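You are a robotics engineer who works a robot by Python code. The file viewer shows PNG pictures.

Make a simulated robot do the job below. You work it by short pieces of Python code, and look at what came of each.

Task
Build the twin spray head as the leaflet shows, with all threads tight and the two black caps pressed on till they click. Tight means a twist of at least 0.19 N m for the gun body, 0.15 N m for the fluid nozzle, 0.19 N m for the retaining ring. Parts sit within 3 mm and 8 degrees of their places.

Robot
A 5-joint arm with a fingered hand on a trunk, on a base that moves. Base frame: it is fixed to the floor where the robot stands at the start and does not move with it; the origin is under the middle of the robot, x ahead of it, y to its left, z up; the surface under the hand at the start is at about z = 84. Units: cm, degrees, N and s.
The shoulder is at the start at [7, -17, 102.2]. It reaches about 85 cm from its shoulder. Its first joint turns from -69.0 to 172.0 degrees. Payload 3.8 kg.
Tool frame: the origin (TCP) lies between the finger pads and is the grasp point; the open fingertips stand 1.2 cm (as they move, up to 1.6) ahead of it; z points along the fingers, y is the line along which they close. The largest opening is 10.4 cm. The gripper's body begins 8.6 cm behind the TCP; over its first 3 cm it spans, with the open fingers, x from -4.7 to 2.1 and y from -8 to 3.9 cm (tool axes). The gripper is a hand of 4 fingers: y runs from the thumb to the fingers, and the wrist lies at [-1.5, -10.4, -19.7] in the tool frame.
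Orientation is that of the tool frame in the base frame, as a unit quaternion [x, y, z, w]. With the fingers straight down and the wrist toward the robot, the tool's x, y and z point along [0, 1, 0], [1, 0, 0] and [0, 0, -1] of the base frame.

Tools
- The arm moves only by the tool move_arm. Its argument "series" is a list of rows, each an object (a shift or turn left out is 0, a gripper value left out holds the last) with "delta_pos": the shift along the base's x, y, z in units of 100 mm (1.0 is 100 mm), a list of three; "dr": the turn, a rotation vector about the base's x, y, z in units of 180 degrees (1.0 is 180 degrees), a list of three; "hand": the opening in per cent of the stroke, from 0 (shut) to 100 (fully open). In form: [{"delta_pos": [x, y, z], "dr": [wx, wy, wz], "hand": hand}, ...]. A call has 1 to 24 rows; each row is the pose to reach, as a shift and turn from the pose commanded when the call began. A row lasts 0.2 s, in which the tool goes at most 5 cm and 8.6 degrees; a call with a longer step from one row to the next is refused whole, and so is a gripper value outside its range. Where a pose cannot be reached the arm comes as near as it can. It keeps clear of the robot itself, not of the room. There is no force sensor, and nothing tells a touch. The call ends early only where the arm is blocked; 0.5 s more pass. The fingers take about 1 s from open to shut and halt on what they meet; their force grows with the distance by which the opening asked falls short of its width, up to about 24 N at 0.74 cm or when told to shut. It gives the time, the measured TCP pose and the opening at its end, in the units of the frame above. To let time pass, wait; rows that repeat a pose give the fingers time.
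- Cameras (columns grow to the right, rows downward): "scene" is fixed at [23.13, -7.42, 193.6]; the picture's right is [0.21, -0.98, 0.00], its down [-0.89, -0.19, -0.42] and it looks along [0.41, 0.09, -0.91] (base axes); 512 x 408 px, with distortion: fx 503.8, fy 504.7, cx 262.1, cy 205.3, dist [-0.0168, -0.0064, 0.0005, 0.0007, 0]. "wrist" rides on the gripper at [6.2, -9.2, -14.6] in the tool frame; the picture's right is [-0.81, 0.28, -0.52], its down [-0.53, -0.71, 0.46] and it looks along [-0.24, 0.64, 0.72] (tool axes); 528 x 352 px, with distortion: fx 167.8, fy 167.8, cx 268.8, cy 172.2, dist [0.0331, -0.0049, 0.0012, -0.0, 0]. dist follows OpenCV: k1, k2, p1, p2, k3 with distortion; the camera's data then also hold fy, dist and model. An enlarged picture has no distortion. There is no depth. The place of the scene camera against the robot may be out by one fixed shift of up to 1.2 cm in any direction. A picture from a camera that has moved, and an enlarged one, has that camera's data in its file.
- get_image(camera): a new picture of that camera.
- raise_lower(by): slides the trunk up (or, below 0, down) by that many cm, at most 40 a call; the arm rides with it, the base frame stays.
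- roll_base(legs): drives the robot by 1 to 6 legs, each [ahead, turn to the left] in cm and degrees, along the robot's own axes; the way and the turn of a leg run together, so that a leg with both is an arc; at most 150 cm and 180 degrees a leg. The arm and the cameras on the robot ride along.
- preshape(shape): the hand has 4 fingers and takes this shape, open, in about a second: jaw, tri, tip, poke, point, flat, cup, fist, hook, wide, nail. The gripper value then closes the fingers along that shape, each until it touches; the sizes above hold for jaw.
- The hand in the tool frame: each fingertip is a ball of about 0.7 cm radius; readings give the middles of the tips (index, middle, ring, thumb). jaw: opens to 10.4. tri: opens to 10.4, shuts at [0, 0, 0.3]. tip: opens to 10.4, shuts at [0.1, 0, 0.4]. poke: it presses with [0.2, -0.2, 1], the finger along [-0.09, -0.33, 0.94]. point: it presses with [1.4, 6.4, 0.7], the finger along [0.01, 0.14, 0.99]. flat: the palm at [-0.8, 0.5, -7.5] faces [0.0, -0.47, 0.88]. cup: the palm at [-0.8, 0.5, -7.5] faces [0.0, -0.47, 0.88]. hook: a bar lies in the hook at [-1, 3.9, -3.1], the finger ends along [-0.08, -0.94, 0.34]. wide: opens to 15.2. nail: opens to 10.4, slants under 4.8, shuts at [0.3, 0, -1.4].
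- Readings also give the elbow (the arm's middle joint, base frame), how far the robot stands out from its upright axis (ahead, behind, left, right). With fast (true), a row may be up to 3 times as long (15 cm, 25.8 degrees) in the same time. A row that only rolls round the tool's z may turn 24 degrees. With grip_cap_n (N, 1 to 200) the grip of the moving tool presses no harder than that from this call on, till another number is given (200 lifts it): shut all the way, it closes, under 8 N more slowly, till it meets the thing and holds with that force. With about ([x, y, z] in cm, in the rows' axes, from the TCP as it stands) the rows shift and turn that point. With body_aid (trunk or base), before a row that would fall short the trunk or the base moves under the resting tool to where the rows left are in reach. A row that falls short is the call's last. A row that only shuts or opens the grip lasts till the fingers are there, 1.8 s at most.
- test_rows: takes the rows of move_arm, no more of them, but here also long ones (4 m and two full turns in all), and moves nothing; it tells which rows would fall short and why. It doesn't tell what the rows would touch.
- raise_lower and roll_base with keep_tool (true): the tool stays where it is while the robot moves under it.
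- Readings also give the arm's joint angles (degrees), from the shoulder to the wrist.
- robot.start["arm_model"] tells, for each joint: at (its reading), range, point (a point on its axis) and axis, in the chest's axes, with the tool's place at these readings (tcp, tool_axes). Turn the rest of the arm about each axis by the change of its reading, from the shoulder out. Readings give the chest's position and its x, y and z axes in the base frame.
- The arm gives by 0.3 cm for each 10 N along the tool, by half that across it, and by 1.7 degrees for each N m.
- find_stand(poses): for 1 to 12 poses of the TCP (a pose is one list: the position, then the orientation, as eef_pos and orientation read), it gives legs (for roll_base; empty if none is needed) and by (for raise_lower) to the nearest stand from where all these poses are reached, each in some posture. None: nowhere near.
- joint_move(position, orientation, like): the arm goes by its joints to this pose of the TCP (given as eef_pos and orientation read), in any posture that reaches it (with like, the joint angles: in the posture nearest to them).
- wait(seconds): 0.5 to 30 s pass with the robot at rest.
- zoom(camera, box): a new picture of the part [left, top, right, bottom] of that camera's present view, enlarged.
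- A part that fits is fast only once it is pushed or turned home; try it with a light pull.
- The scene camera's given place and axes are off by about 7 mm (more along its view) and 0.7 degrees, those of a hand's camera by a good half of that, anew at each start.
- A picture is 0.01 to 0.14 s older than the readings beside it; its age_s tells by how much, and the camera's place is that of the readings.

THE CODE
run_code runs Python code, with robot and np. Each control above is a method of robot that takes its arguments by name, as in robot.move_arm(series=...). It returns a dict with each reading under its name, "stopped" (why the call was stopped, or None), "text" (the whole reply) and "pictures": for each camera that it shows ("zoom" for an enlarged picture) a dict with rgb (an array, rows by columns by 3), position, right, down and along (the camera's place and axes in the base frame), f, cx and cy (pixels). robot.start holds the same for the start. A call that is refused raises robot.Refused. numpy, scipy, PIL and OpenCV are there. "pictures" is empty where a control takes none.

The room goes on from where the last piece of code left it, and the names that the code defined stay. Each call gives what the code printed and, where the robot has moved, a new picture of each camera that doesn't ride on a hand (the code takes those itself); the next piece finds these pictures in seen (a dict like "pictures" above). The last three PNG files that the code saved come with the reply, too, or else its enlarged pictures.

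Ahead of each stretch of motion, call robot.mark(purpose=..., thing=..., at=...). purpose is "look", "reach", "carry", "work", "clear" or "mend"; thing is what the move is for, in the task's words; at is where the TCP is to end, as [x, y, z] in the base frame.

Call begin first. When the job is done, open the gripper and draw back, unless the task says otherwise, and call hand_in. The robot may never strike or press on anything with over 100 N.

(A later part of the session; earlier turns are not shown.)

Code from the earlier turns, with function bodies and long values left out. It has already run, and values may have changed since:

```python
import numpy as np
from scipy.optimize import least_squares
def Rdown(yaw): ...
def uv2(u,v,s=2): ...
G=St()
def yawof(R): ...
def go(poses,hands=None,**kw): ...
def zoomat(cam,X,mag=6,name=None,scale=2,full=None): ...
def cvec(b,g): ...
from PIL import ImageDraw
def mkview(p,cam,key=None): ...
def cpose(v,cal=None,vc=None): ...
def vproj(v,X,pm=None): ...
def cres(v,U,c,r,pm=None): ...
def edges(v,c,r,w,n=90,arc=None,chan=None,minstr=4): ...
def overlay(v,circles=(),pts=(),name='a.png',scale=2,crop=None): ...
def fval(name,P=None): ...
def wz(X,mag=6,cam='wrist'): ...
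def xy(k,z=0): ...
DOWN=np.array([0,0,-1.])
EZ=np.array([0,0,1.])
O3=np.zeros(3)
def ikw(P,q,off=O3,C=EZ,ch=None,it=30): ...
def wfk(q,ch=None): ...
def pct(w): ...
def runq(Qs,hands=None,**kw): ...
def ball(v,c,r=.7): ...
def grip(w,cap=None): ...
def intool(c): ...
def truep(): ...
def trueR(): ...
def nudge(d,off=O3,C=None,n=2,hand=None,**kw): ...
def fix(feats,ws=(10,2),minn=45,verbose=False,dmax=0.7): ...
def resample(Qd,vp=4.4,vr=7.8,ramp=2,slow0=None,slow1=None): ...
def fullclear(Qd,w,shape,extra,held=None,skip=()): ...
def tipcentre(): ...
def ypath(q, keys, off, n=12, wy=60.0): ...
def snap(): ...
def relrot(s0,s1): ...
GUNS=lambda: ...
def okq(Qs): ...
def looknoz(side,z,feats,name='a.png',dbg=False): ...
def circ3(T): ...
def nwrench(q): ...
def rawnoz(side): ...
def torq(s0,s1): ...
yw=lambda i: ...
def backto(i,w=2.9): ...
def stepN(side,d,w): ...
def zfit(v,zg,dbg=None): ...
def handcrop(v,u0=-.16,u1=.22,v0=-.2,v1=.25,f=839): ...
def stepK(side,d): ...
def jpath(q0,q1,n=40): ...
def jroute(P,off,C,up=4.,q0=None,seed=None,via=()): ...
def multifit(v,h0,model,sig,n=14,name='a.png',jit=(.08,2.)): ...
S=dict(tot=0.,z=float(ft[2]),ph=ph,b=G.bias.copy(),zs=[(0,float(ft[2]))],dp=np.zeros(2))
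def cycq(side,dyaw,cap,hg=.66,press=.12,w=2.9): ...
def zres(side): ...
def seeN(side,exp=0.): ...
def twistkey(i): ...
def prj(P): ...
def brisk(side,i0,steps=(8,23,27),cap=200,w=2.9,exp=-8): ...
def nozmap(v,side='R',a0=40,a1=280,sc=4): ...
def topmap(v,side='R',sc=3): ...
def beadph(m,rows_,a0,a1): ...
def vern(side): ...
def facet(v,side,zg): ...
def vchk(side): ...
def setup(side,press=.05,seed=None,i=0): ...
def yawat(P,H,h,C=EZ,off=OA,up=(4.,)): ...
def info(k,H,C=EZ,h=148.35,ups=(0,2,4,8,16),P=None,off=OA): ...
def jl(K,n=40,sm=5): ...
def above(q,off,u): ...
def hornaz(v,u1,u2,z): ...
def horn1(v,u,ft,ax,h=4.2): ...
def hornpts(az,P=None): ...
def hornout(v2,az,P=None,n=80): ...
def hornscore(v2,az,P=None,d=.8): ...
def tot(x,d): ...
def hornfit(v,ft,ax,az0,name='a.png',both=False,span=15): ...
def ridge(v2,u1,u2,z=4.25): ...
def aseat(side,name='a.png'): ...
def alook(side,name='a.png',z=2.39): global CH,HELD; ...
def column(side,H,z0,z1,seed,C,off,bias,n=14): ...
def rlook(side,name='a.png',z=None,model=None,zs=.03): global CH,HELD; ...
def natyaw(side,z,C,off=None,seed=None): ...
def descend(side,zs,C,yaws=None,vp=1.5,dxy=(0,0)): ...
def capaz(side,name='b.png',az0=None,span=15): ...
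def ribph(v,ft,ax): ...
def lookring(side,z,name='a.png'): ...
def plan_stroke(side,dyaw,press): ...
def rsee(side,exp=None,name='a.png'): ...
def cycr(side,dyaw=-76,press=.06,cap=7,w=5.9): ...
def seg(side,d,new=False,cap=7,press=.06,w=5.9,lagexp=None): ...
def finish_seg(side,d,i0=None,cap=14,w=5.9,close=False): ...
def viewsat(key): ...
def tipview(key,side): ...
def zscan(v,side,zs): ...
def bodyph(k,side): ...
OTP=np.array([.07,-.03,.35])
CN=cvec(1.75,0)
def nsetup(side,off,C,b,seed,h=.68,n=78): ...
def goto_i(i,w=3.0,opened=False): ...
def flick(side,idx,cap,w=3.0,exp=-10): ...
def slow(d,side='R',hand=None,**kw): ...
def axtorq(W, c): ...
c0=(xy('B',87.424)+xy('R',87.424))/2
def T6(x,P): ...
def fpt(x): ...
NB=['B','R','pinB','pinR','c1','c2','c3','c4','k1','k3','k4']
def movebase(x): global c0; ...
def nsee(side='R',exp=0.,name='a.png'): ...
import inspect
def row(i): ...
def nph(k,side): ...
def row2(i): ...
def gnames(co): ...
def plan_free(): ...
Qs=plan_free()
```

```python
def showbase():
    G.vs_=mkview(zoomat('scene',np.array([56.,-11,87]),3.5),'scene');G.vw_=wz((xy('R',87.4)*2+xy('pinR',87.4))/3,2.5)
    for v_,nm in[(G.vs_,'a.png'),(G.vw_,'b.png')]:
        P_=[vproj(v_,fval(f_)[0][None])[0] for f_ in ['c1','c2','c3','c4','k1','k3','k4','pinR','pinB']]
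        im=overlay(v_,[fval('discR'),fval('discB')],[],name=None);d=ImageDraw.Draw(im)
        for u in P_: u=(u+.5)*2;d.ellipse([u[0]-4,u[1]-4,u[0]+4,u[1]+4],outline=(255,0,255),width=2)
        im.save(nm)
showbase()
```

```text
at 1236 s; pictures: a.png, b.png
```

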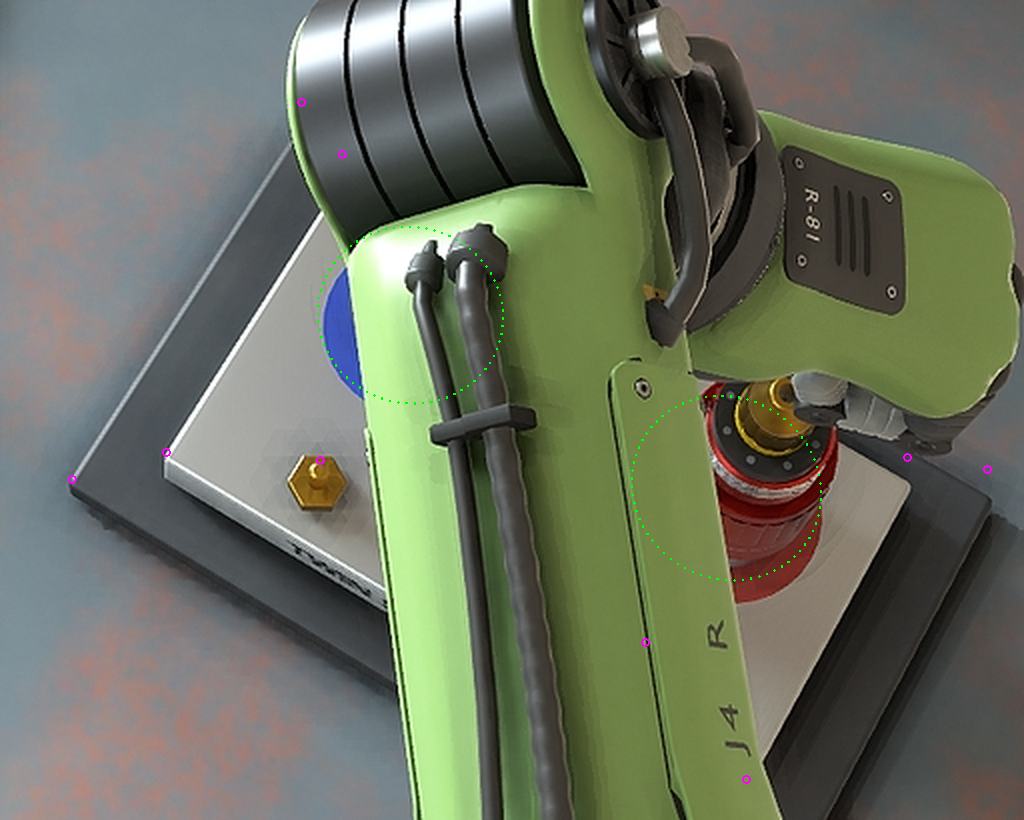

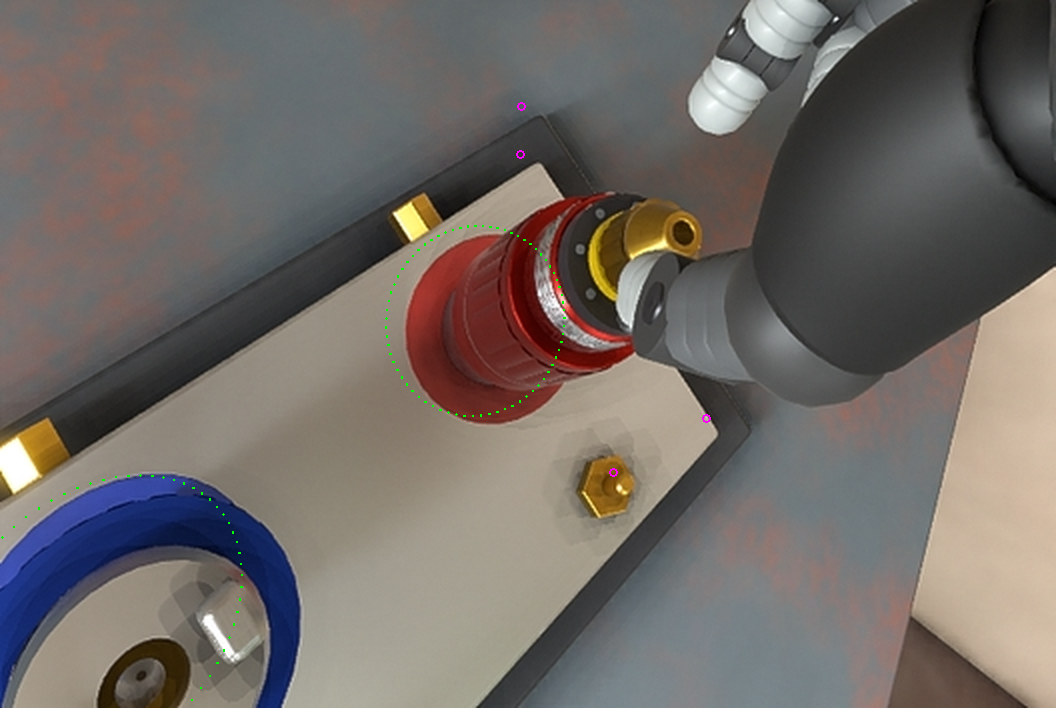

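```python
def basefit(pts,circs,x=None):
    global c0
    c0=(xy('B',87.424)+xy('R',87.424))/2;X=lambda y:np.r_[y[:2],0,0,0,y[2]]
    fp=lambda y:np.concatenate([vproj(v_,T6(X(y),fval(f)[0]))[0]-uv2(*u) for v_,f,u in pts]) if pts else np.zeros(0)
    y=least_squares(fp,np.zeros(3)).x if pts else np.array(x,float);print(y.round(2),fp(y).round(1))
    for w in(6,3,2):
        E=[(v_,f,edges(v_,T6(X(y),fval(f)[0])[0],fval(f)[1],w,90)) for v_,f in circs]
        def fe_(y):
            o=[]
            for v_,f,e in E:
                rr=cres(v_,e,T6(X(y),fval(f)[0])[0],fval(f)[1]);o.append(np.sign(rr)*np.sqrt(np.log1p((rr/max(.4,w/5))**2))*.5)
            return np.concatenate(o)
        y=least_squares(lambda y:np.r_[fp(y)/1.,fe_(y)],y).x
    print(y.round(2),fp(y).round(1));return X(y)
XB=basefit([(G.vs_,'k1',(72,485)),(G.vs_,'c1',(165,458)),(G.vs_,'pinB',(316,467)),(G.vs_,'c3',(912,484)),(G.vs_,'k3',(992,499)),(G.vw_,'c3',(541,163)),(G.vw_,'k3',(544,115)),(G.vw_,'c2',(718,434)),(G.vw_,'pinR',(625,487))],[(G.vs_,'discR'),(G.vs_,'discB'),(G.vw_,'discR'),(G.vw_,'discB')])
movebase(XB);fix(['discB','discR'],verbose=True);showbase();nsee('R',0,None)
def totshift():
    o=(xy('B_old120')+xy('R_old120'))/2;d0=xy('R_old120')-xy('B_old120');d1=xy('R')-xy('B')
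    print('total',((xy('B')+xy('R'))/2-o)[:2].round(2),np.degrees(np.arctan2(d1[1],d1[0])-np.arctan2(d0[1],d0[0])).round(1),xy('B'),xy('R'),G.pax)
totshift()
```

```text
[-0.51 -0.17 -1.71] [-0.1 -1.7  0.7 -0.2  1.7  1.2 -1.3 -0.1 -1.1 -0.4 -0.   0.8 -1.1  0.8  0.8 -0.   1.3 -0.8]
[-0.48 -0.18 -1.63] [ 0.2 -1.8  1.  -0.4  2.   0.9 -1.1 -0.8 -0.9 -1.1 -0.5  0.3 -1.6  0.3  0.5 -0.7  1.  -1.5]
  discB [-0.02  0.  ] -0.001 36 0.21 NO
  discR [-0.01  0.01] -0.001 65 0.24 ok
fix [('discR', 0.2)] no ['discB']
bias [ 0.283 -0.099  0.287] rot [ 0.05  0.19 -0.55] q-qc [ 0.89  0.03 -0.62 -0.49 -0.21] vc [0.01 0.   0.01]
d -0.1 tot -1475.1 q 0.96 f-tot -4.0(10) -2.1(4) z~-1484 c [-0.76 -0.11  3.39] rho [2.53 2.33] ang [ 73. -72.] tips [ 0.    2.31  0.35 -0.04 -2.32  0.3 ] op 3.16 bias [ 0.28 -0.1   0.29] yaw -81.3 t 1236.4
total [-1.23 -0.5 ] -9.4 [59.217 -6.664  0.   ] [ 55.415 -16.992   0.   ] -110.1367107858585
at 1236 s; pictures: a.png, b.png
```

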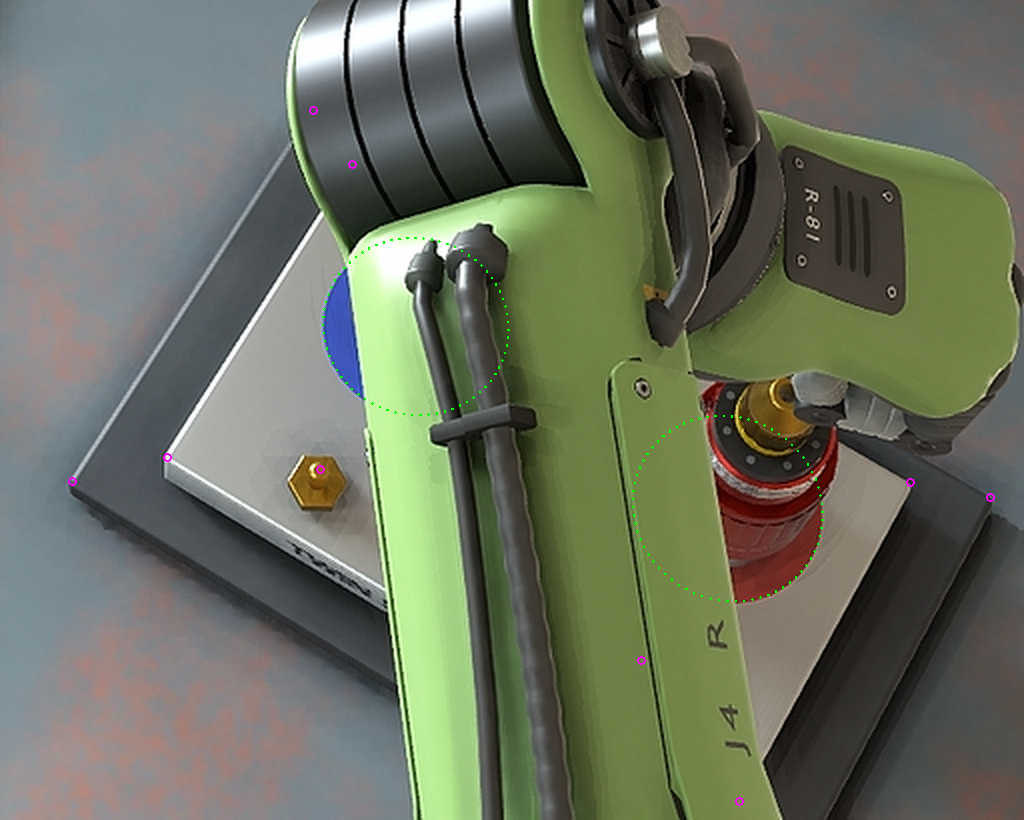

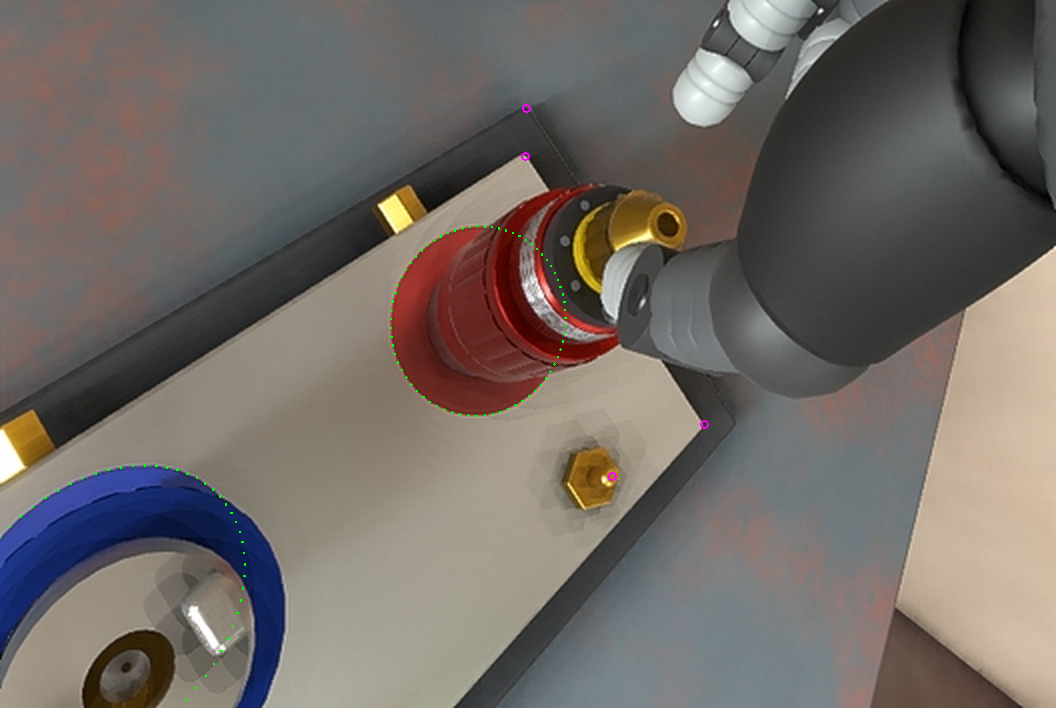

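```python
def npose(side,yaw,c,C=None,bias=None,q=None):
    # joint pose with the nozzle axis (at z 97.87) at tool point c, given yaw
    b0=G.bias.copy()
    if bias is not None: G.bias=np.array(bias,float)
    try: Qd=ypath(G.qc if q is None else q,[(xy(side,97.87),yaw,G.cmd[1].T@DOWN if C is None else C)],np.array(c,float))
    finally: G.bias=b0
    return Qd
nsetup('R',OTP,CN,np.array([.2,-.05,.28]),G.twf[0].copy())
def _d():
    pe,Re=wfk(G.twf[8]);y=yawof(Re);C=Re.T@DOWN;print(y,C)
    Qd=ypath(G.qc,[(xy('R',99.9)+[.08,0,0],y,C),(xy('R',97.87),y,C)],OTP);return resample(Qd,vp=1.6,ramp=1)
Qs=_d()
for q_ in Qs: p_,R_=wfk(q_);print(p_.round(2),round(yawof(R_)),(R_.T@DOWN).round(3))
robot.mark(purpose='mend',thing='fluid nozzle',at=[55.4,-17.0,98.2])
runq(Qs,[pct(3.0)]*len(Qs));S['i']=8;nsee('R',0)
```

```text
path 77 6.0 yaw0 -81.1 [ 52.  31.   6. -97. 145.]
-89.1408936908238 [-0.001  0.04   0.999]
[ 55.67 -16.92 100.61] -84 [0.003 0.014 1.   ]
[ 55.17 -16.93  99.82] -89 [0.001 0.023 1.   ]
[ 55.09 -16.94  98.68] -89 [-0.     0.033  0.999]
[ 55.07 -16.94  98.1 ] -89 [-0.001  0.038  0.999]
[ 55.06 -16.94  97.93] -89 [-0.001  0.04   0.999]
d -1.6 tot -1476.7 q 1.0 f-tot -1.5(12) -0.7(13) z~-1440 c [ 0.02 -0.03  0.39] rho [2.34 2.29] ang [ 91. -92.] tips [ 0.    2.31  0.35 -0.04 -2.32  0.3 ] op 3.16 bias [ 0.34 -0.1   0.31] yaw -89.8 t 1237.6
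at 1238 s; pictures: scene, a.png
```

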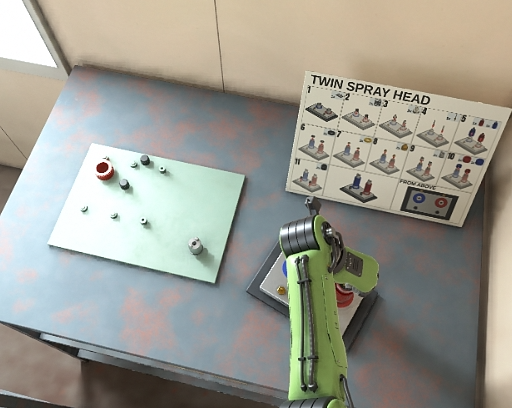

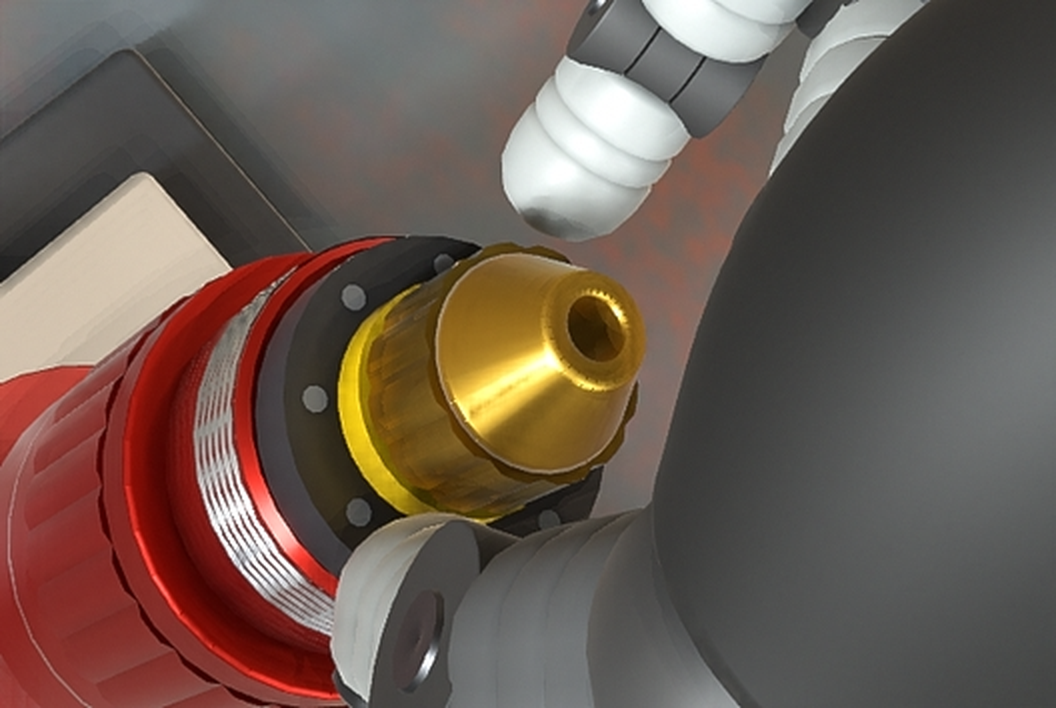

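```python
def nref():
    G.nref=dict(q=G.qc.copy(),s=snap(),bias=G.bias.copy())
def push(side,dx,dyaw,w,dz=0.,dy=0.,n=2,close=False,fast=False,exp=None,see=True):
    q=G.nref['q'];p,R=wfk(q);P=p+R@OTP+G.bias;y=yawof(R)-dyaw;C=R.T@DOWN
    d=Rdown(y)@np.array([dx,dy,0])+[0,0,dz]
    q1=ypath(q,[(P+d,y,C)],OTP)[-1];Qs=[G.qc+(q1-G.qc)*(j+1)/n for j in range(n)]
    Pz=([G.cmd] if close else [])+[wfk(k) for k in Qs]
    ok=go(Pz,[pct(w) if w else 0]*len(Pz),grip_cap_n=200,**({'fast':True} if fast else {}));G.qc=q1.copy()
    if see:
        nsee(side,-5 if exp is None else exp)
        db=trueR().T@(G.bias-G.nref['bias']);print('defl tool',db.round(2),'~F',(db/[.015,.015,.03]).round(0))
    return ok
nref()
robot.mark(purpose='work',thing='fluid nozzle',at=[55.4,-17.0,98.2])
push('R',-.3,6,1.3,close=True)
```

```text
d -0.1 tot -1476.8 q 0.96 f-tot -0.8(10) 0.9(6) z~-1482 c [ 0.17 -0.04  0.45] rho [1.18 1.26] ang [ 93. -97.] tips [ 0.1   1.14  0.3   0.01 -1.29  0.18] op 1.43 bias [ 0.49 -0.12  0.39] yaw -95.8 t 1239.3
defl tool [ 0.16  0.   -0.07] ~F [10.  0. -2.]
at 1239 s; pictures: scene, a.png
```

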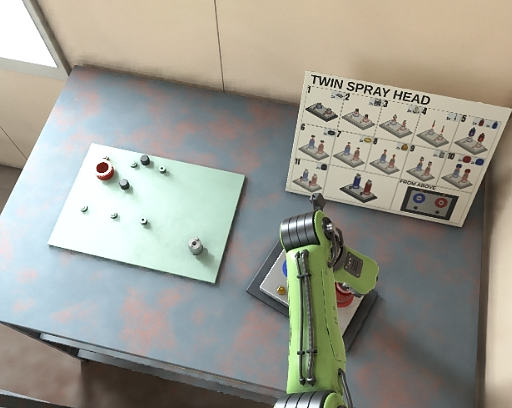

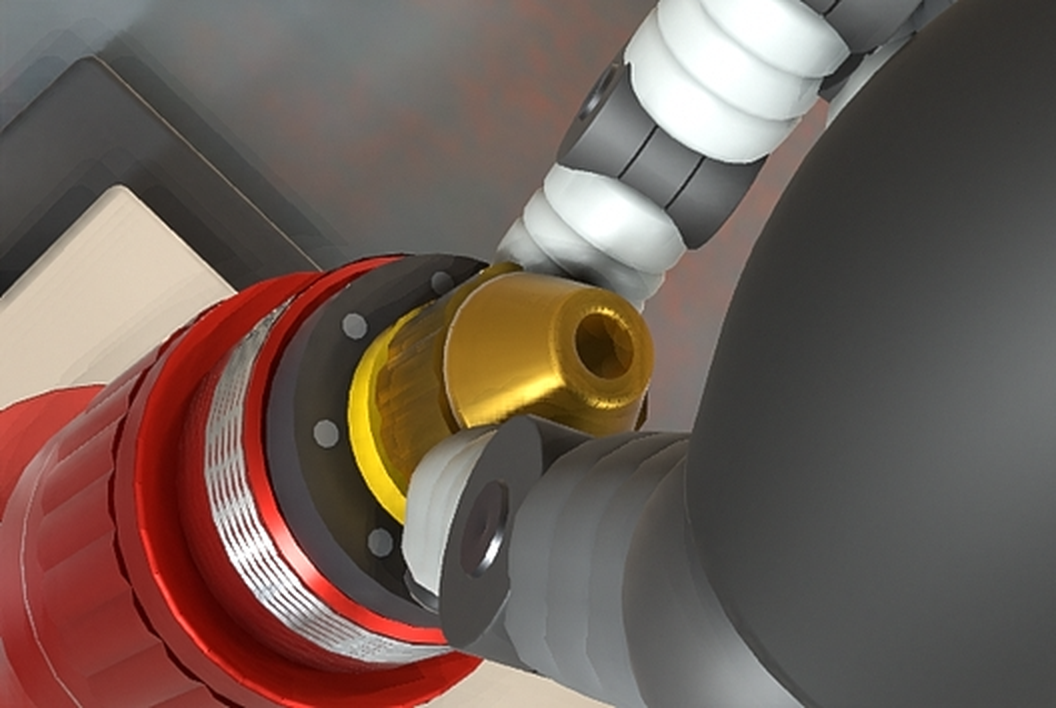

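```python
s1=snap();W=torq(G.nref['s'],s1);print('ax',axtorq(W,intool(xy('R',97.85))))
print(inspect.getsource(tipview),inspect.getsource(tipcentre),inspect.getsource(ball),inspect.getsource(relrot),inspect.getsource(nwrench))
def tipov(side,name='a.png',mag=6):
    v=wz(xy(side,98.3),mag);T=np.array(G.st['fingertips'])[[0,3] if G.st['shape']=='tip' else [0,1,3]];pts=[]
    for t in T:
        c=truep()+trueR()@t;d=c-cpose(v)[0];d/=np.linalg.norm(d);a=np.cross(d,EZ);a/=np.linalg.norm(a);b=np.cross(d,a);an=np.linspace(0,6.283,60)
        pts.append(vproj(v,c+.7*(np.cos(an)[:,None]*a+np.sin(an)[:,None]*b)))
    overlay(v,[(xy(side,98.27),1.02)],pts,name)
tipov('R')
```

```text
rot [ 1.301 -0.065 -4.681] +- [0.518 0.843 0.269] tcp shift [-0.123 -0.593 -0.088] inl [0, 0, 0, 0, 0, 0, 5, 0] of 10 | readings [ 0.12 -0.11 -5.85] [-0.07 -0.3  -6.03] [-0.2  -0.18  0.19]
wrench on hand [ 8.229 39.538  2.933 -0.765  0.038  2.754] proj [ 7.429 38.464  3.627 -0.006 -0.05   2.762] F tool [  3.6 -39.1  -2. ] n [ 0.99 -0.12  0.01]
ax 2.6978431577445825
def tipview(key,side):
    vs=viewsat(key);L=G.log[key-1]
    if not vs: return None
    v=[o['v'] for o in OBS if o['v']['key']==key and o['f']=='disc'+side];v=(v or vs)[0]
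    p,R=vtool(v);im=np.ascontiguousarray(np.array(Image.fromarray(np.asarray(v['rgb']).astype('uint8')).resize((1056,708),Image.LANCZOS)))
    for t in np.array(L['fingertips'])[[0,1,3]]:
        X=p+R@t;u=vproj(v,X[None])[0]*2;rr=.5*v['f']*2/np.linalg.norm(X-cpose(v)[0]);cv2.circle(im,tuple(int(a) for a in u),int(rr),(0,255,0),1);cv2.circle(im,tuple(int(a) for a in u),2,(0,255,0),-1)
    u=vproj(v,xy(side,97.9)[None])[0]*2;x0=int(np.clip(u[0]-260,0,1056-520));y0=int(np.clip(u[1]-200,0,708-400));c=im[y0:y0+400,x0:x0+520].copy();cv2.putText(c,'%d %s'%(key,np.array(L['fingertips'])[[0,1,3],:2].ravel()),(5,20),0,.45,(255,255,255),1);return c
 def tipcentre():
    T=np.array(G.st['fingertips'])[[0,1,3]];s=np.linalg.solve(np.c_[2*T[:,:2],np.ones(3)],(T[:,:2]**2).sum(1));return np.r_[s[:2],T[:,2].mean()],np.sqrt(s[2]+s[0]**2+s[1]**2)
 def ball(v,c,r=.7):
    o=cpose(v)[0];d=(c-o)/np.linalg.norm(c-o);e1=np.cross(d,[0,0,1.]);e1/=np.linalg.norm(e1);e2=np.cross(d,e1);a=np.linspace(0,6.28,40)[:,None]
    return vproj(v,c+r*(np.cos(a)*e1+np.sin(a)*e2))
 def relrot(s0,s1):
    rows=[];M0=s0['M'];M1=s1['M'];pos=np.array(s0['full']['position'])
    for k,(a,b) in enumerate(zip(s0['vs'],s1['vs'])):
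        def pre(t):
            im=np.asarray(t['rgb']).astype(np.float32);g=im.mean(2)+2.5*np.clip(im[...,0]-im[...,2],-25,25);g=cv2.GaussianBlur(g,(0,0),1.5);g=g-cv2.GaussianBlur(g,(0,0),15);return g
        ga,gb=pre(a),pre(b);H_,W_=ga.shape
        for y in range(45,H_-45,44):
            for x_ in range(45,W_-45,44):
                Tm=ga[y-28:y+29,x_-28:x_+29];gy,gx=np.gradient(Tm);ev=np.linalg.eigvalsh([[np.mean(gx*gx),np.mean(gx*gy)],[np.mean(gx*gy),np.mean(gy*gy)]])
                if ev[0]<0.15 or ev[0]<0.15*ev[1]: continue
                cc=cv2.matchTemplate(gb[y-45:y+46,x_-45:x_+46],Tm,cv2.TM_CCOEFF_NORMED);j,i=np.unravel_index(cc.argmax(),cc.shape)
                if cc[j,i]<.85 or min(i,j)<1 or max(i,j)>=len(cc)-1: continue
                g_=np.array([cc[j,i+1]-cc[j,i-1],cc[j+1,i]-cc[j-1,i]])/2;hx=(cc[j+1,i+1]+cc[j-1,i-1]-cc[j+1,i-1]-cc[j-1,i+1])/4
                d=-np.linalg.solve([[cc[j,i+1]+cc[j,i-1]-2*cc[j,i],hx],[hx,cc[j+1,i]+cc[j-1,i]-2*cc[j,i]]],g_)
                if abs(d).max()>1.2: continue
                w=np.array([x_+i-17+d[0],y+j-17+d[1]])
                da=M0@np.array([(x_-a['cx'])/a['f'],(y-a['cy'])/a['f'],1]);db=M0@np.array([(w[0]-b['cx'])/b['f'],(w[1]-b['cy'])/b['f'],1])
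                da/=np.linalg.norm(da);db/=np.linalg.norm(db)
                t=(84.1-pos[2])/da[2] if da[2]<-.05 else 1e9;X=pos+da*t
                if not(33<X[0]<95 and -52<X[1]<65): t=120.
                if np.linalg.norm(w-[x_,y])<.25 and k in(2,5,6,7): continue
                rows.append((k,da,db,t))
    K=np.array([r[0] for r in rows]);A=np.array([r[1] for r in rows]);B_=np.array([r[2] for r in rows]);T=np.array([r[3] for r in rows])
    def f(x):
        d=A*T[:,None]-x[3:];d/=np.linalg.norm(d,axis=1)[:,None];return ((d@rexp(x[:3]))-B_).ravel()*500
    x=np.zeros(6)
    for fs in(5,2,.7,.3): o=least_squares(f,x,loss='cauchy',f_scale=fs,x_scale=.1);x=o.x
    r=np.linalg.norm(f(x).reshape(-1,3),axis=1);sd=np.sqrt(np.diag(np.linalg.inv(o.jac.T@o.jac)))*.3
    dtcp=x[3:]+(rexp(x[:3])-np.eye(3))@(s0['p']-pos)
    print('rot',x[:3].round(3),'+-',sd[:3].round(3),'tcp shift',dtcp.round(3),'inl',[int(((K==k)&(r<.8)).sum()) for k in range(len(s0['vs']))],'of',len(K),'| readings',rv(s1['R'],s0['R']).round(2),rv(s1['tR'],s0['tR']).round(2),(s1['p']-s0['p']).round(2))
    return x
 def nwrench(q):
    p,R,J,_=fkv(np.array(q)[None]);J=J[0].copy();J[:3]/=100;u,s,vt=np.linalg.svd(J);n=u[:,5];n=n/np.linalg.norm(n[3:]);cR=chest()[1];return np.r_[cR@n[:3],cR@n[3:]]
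at 1239 s; pictures: a.png
```

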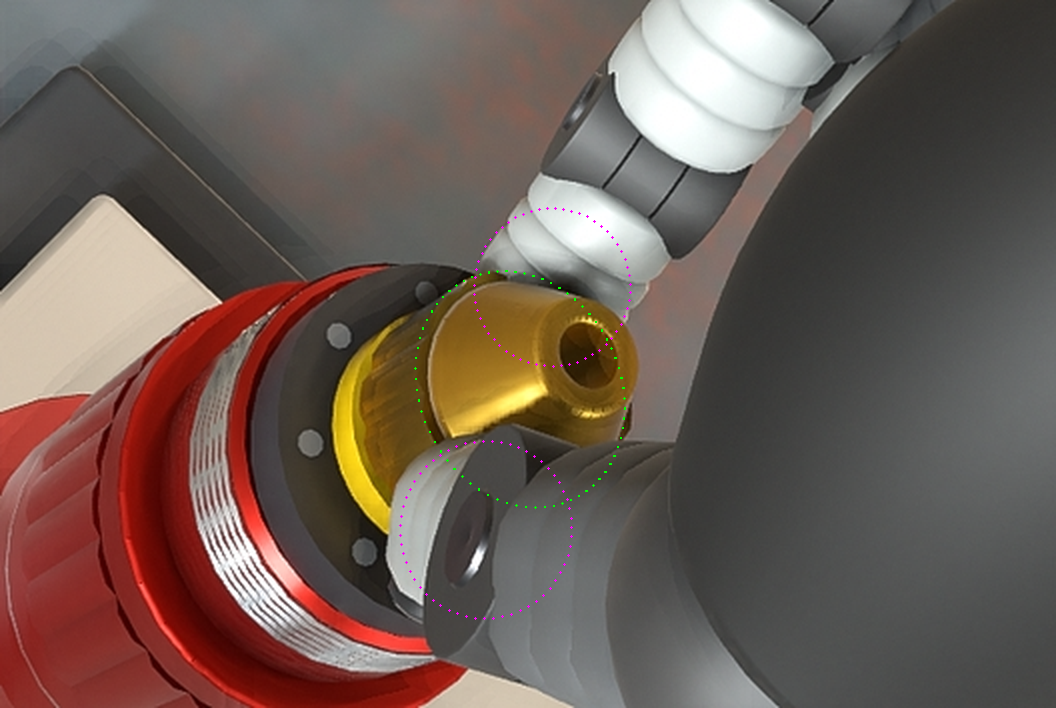

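```python
push('R',-.42,16,1.3);tipov('R','b.png')
```

```text
d 0.2 tot -1476.6 q 1.0 f-tot -1.4(10) 0.3(7) z~-1476 c [ 0.25 -0.08  0.51] rho [1.3  1.23] ang [  91. -101.] tips [ 0.22  1.22  0.29  0.01 -1.29  0.18] op 1.4 bias [ 0.49 -0.19  0.45] yaw -105.8 t 1240.2
defl tool [ 0.17  0.04 -0.14] ~F [11.  3. -5.]
at 1240 s; pictures: scene, a.png, b.png
```

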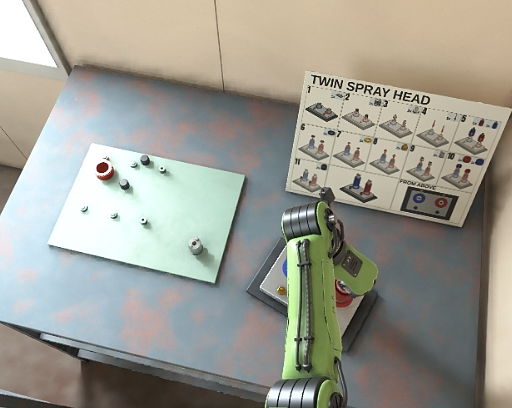

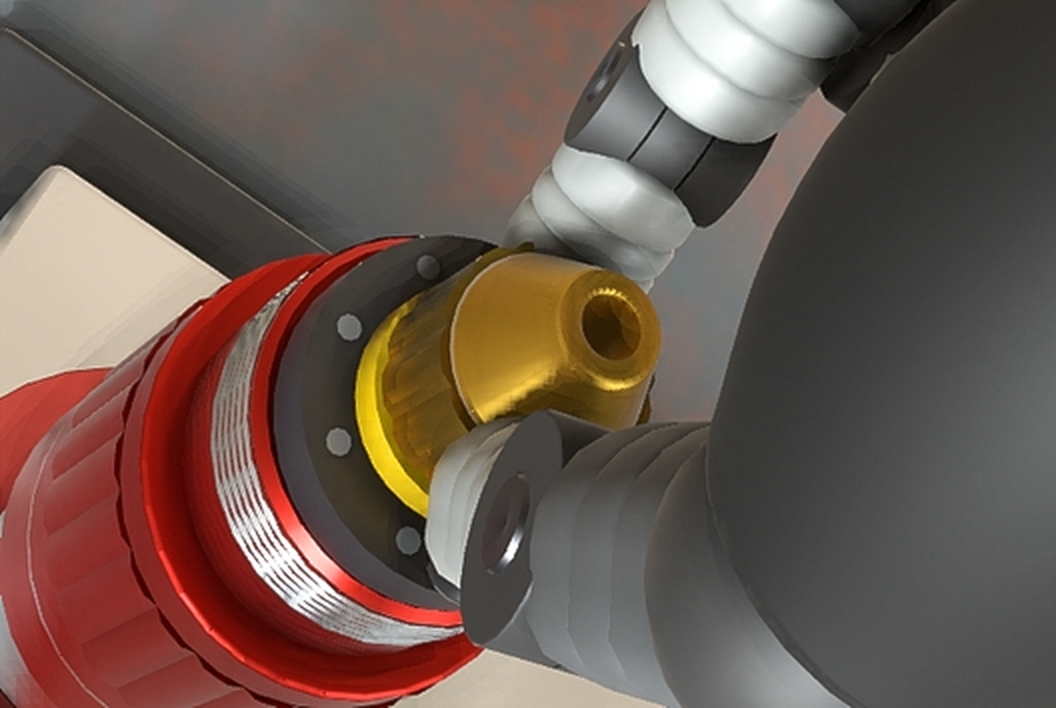

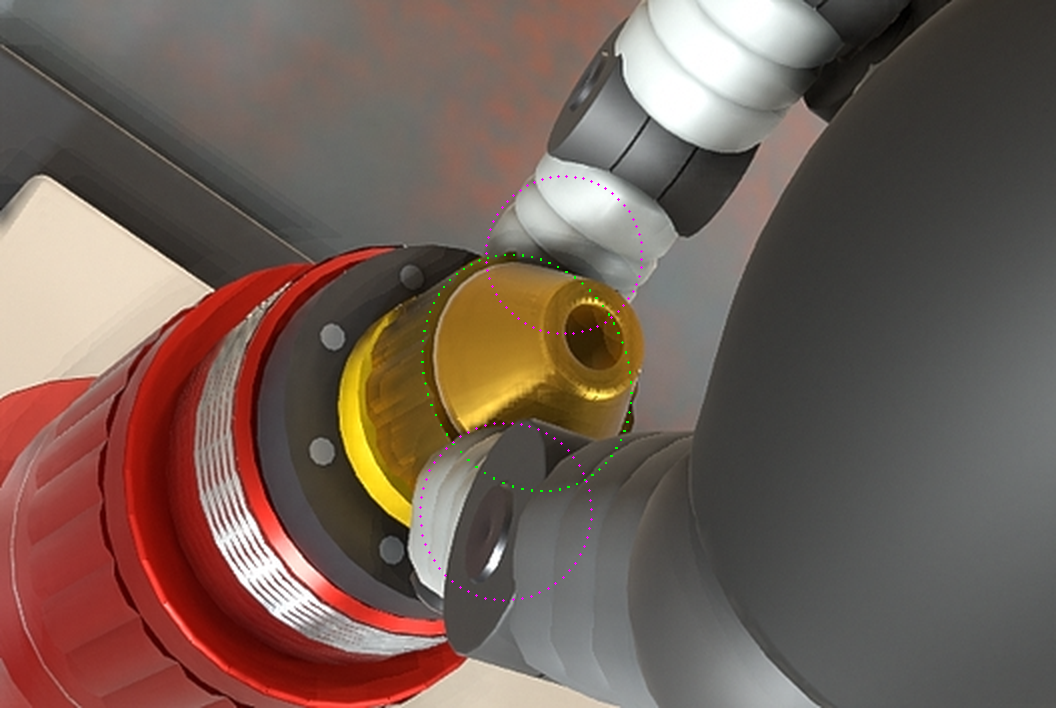

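```python
def release_test(side,w=2.7):
    c=intool(xy(side,97.85));s0=snap();grip(pct(w));s1=snap();W=torq(s0,s1);print('AXIAL %.3f'%axtorq(W,c),'c',c.round(2));nsee(side,0);return W
W=release_test('R')
```

```text
opening 2.85 [[0.02, 2.11, 0.3], [-0.9, -0.24, -4.94], [-2.55, -0.67, -5.59], [-0.01, -2.26, 0.28]]
rot [ 0.047  0.115 -0.045] +- [0.021 0.018 0.007] tcp shift [-0.176  0.119  0.013] inl [29, 2, 0, 44, 49, 13, 52, 14] of 213 | readings [-0.23  0.03 -0.11] [ 0.03  0.05 -0.02] [-0.3   0.08  0.11]
wrench on hand [11.711 -7.927 -0.435 -0.027 -0.068  0.027] proj [11.695 -7.943 -0.424 -0.015 -0.071  0.026] F tool [13.4  4.5  0.2] n [-0.98  0.2   0.04]
AXIAL 0.051 c [ 0.25 -0.08  0.51]
d 0.8 tot -1475.8 q 0.99 f-tot -1.7(14) 0.0(11) z~-1453 c [ 0.47 -0.01  0.5 ] rho [2.17 2.3 ] ang [ 102. -102.] tips [ 0.02  2.11  0.3  -0.01 -2.26  0.28] op 2.85 bias [ 0.3  -0.07  0.44] yaw -105.8 t 1241.7
at 1242 s; pictures: scene, a.png
```

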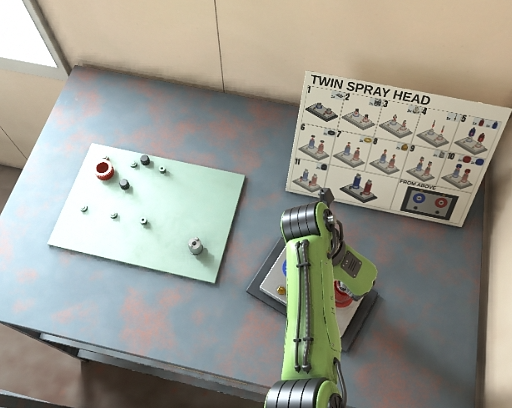

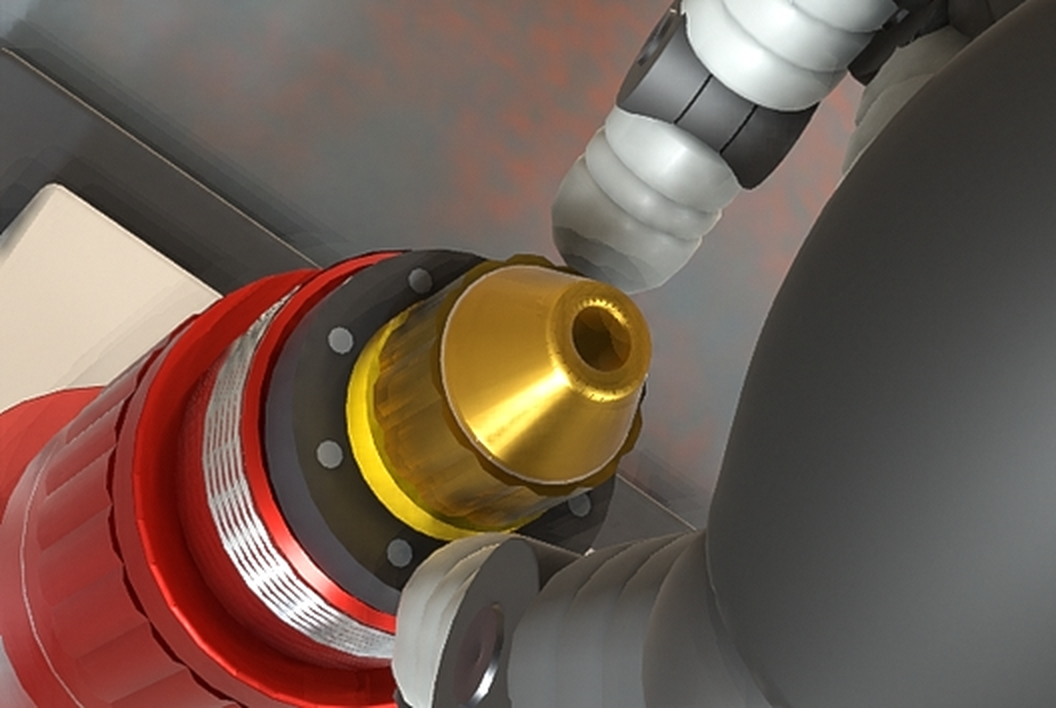

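```python
def nplace(side,yaw,c,w=3.0,bias=None,C=None):
    Qd=npose(side,yaw,c,C=C,bias=bias);Qs=resample(Qd,vr=8.3,ramp=1);print('lean',(wfk(Qs[-1])[1].T@DOWN).round(3),Qs[-1].round(),len(Qs))
    runq(Qs,[pct(w)]*len(Qs));nsee(side,0)
nplace('R',-90,(-.33,-.05,.33),bias=(.31,-.09,.36),C=cvec(2.2,0))
```

```text
lean [-0.001  0.045  0.999] [  8.  34.  80. -97. 102.] 4
d -0.3 tot -1476.1 q 1.0 f-tot -0.9(8) -1.0(5) z~-1450 c [-0.22 -0.14  0.29] rho [2.34 2.22] ang [ 83. -83.] tips [ 0.08  2.18  0.38  0.03 -2.34  0.34] op 3.04 bias [ 0.2  -0.18  0.3 ] yaw -90.7 t 1242.9
at 1243 s; pictures: scene, a.png
```

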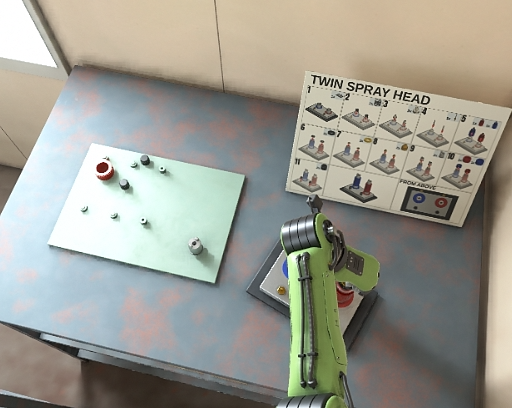

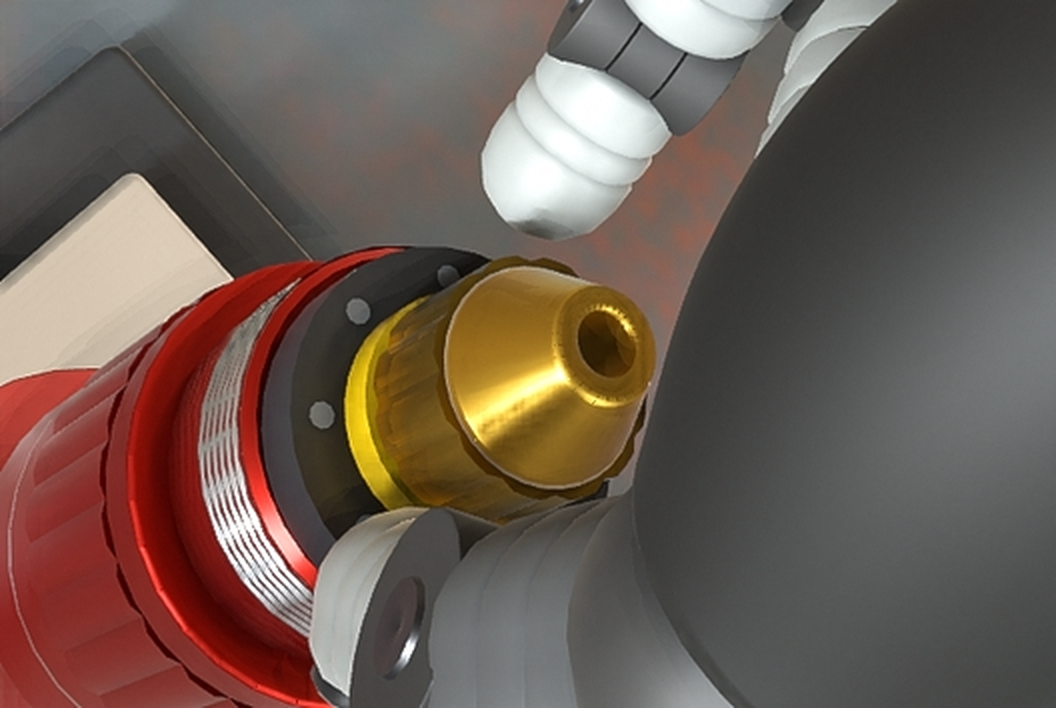

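```python
def nref(side='R'):
    G.nref=dict(q=G.qc.copy(),bias=G.bias.copy(),c=intool(xy(side,97.85)))
def pushq(dx,dyaw,dz=0.,dy=0.):
    q=G.nref['q'];off=G.nref['c'];p,R=wfk(q);P=p+R@off+G.bias;y=yawof(R)-dyaw;C=R.T@DOWN
    return ypath(q,[(P+Rdown(y)@np.array([dx,dy,0])+[0,0,dz],y,C)],off)[-1]
def push(side,dx,dyaw,w,dz=0.,dy=0.,n=3,close=None,fast=False,exp=-5):
    qa=G.qc if close is None else pushq(close[0],0,0,close[1]);q1=pushq(dx,dyaw,dz,dy);Qs=[qa+(q1-qa)*(j+1)/n for j in range(n)]
    Pz=[];Hd=[]
    if close is not None:
        if np.any(close): Pz=[wfk(qa)];Hd=[pct(2.8)]
        Pz+=[wfk(qa)];Hd+=[pct(w)]
    Pz+=[wfk(k) for k in Qs];Hd+=[pct(w)]*n
    ok=go(Pz,Hd,grip_cap_n=200,**({'fast':True} if fast else {}));G.qc=q1.copy()
    nsee(side,exp);db=trueR().T@(G.bias-G.nref['bias']);print('defl tool',db.round(2),'~F',(db/[.015,.015,.03]).round(0));tipov(side,'b.png')
    return ok
nref('R')
push('R',-.5,22,1.35,close=(.1,-.05),dy=-.05,n=4)
```

```text
NO DISC
defl tool [ 0.48 -0.3  -0.25] ~F [ 32. -20.  -8.]
at 1246 s; pictures: scene, b.png
```

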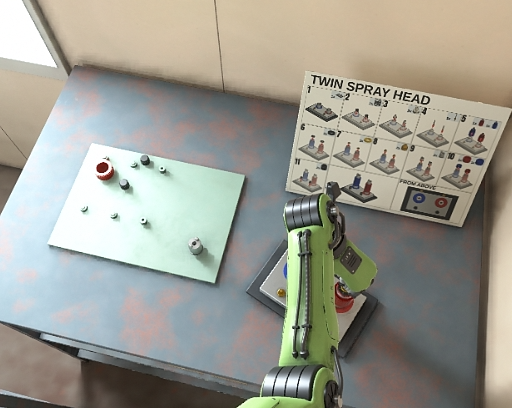

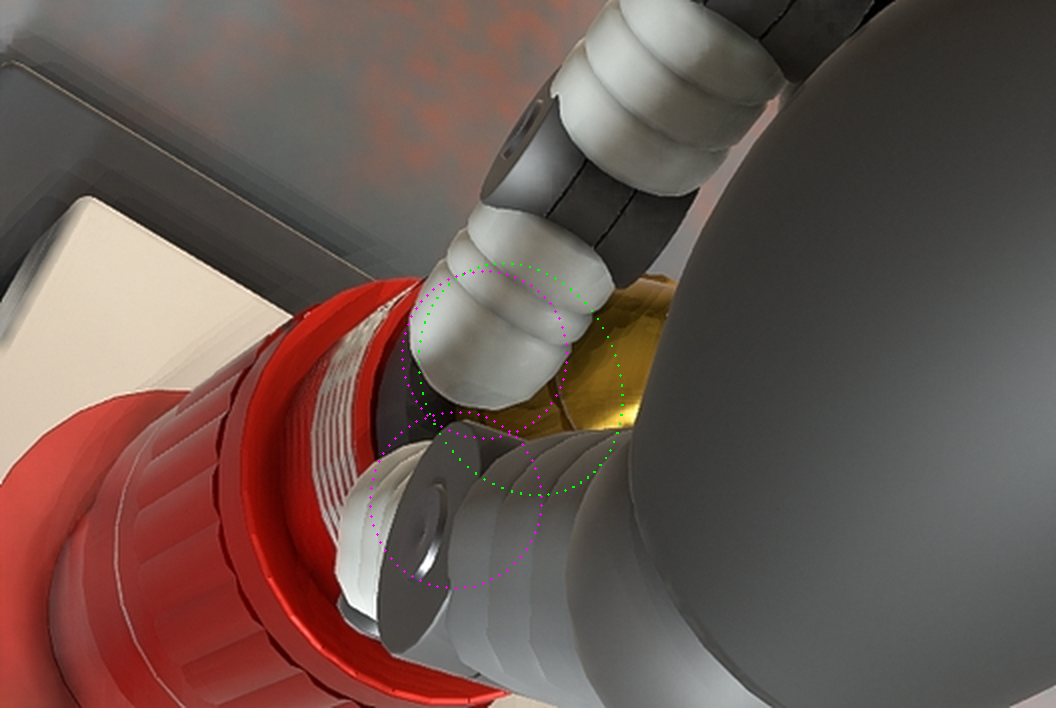

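```python
print(G.st['fingertips'],G.st['opening'],G.q-G.qc,G.bias)
showbase()
```

```text
[[0.27, 0.06, -0.01], [-0.82, -0.21, -5.31], [-2.46, -0.61, -6.07], [0.04, -1.18, 0.12]] 1.06 [ 1.087  0.355 -0.799  0.114 -0.091] [ 0.75  -0.096  0.56 ]
at 1246 s; pictures: a.png, b.png
```

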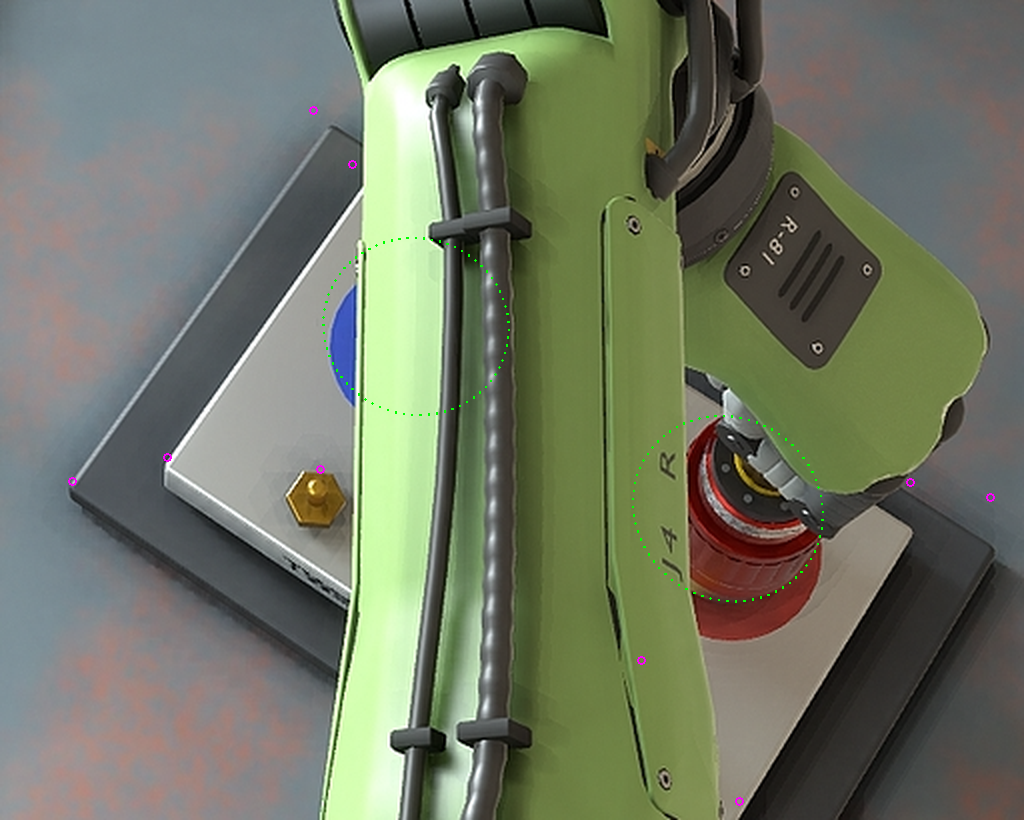

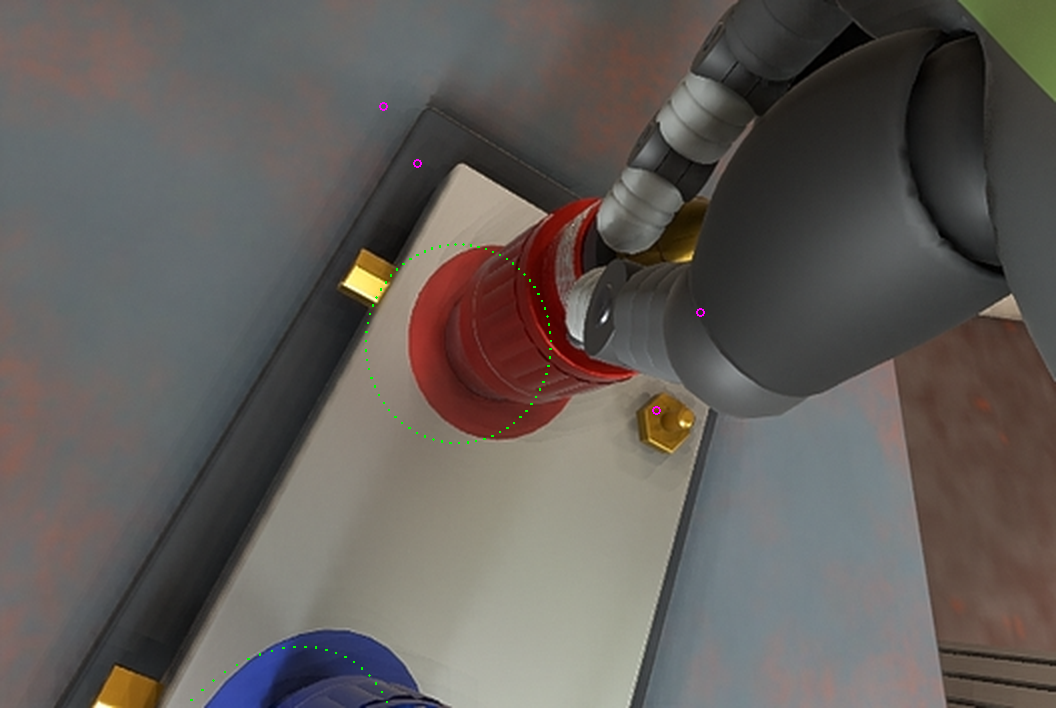

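```python
XB=basefit([(G.vs_,'k1',(69,490)),(G.vs_,'c1',(163,468)),(G.vs_,'pinB',(314,486)),(G.vs_,'c3',(914,532)),(G.vs_,'k3',(995,550)),(G.vs_,'k4',(331,126)),(G.vw_,'c3',(460,162)),(G.vw_,'k3',(430,106)),(G.vw_,'pinR',(686,417))],[(G.vs_,'discR'),(G.vs_,'discB'),(G.vw_,'discR')])
movebase(XB);fix(['discB','discR'],verbose=True);showbase();nsee('R',-5,None);totshift()
print('plate centre shift',((xy('c1')+xy('c3'))/2-(xy('c1_old120')+xy('c3_old120'))/2).round(2),[(k_,np.linalg.norm(xy(k_)-xy(k_+'_old120')).round(1)) for k_ in NB])
```

```text
[-0.96 -0.22 -2.92] [ 1.3 -1.2  1.6  0.1  1.9  0.9 -1.4 -0.6 -1.1 -0.5  0.2  0.9  1.   1.3 -0.7  1.5  0.5 -0. ]
[-0.93 -0.22 -2.89] [ 1.2 -1.4  1.5 -0.2  1.9  0.5 -1.5 -1.2 -1.2 -1.   0.1  0.6  0.6  1.3 -1.2  1.5  0.2  0. ]
  discB [-0.01  0.04] 0.009 51 0.25 ok
  discR [-0.03  0.  ] 0.011 65 0.22 ok
fix [('discB', 0.3), ('discR', 0.2)] no []
bias [ 0.746 -0.116  0.505] rot [ 0.08 -0.44 -0.56] q-qc [ 1.09  0.35 -0.8   0.11 -0.09] vc [-0.   -0.02 -0.05]
d -1.8 tot -1477.9 q 1.0 f-tot -1.2(0) -2.2(0) z~-1472 c [-1.26  0.71  0.45] rho [1.66 2.29] ang [-23. -55.] tips [ 0.27  0.06 -0.01  0.04 -1.18  0.12] op 1.06 bias [ 0.74 -0.12  0.49] yaw -112.6 t 1245.4
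total [-2.16 -0.72] -12.3 [58.54  -6.985  0.   ] [ 54.216 -17.11    0.   ] -113.0265022817327
plate centre shift [-2.02 -0.32  0.  ] [('B', np.float64(1.5)), ('R', np.float64(3.3)), ('pinB', np.float64(0.7)), ('pinR', np.float64(3.0)), ('c1', np.float64(0.4)), ('c2', np.float64(4.0)), ('c3', np.float64(4.5)), ('c4', np.float64(2.1)), ('k1', np.float64(1.0)), ('k3', np.float64(5.1)), ('k4', np.float64(2.6))]
at 1246 s; pictures: a.png, b.png
```

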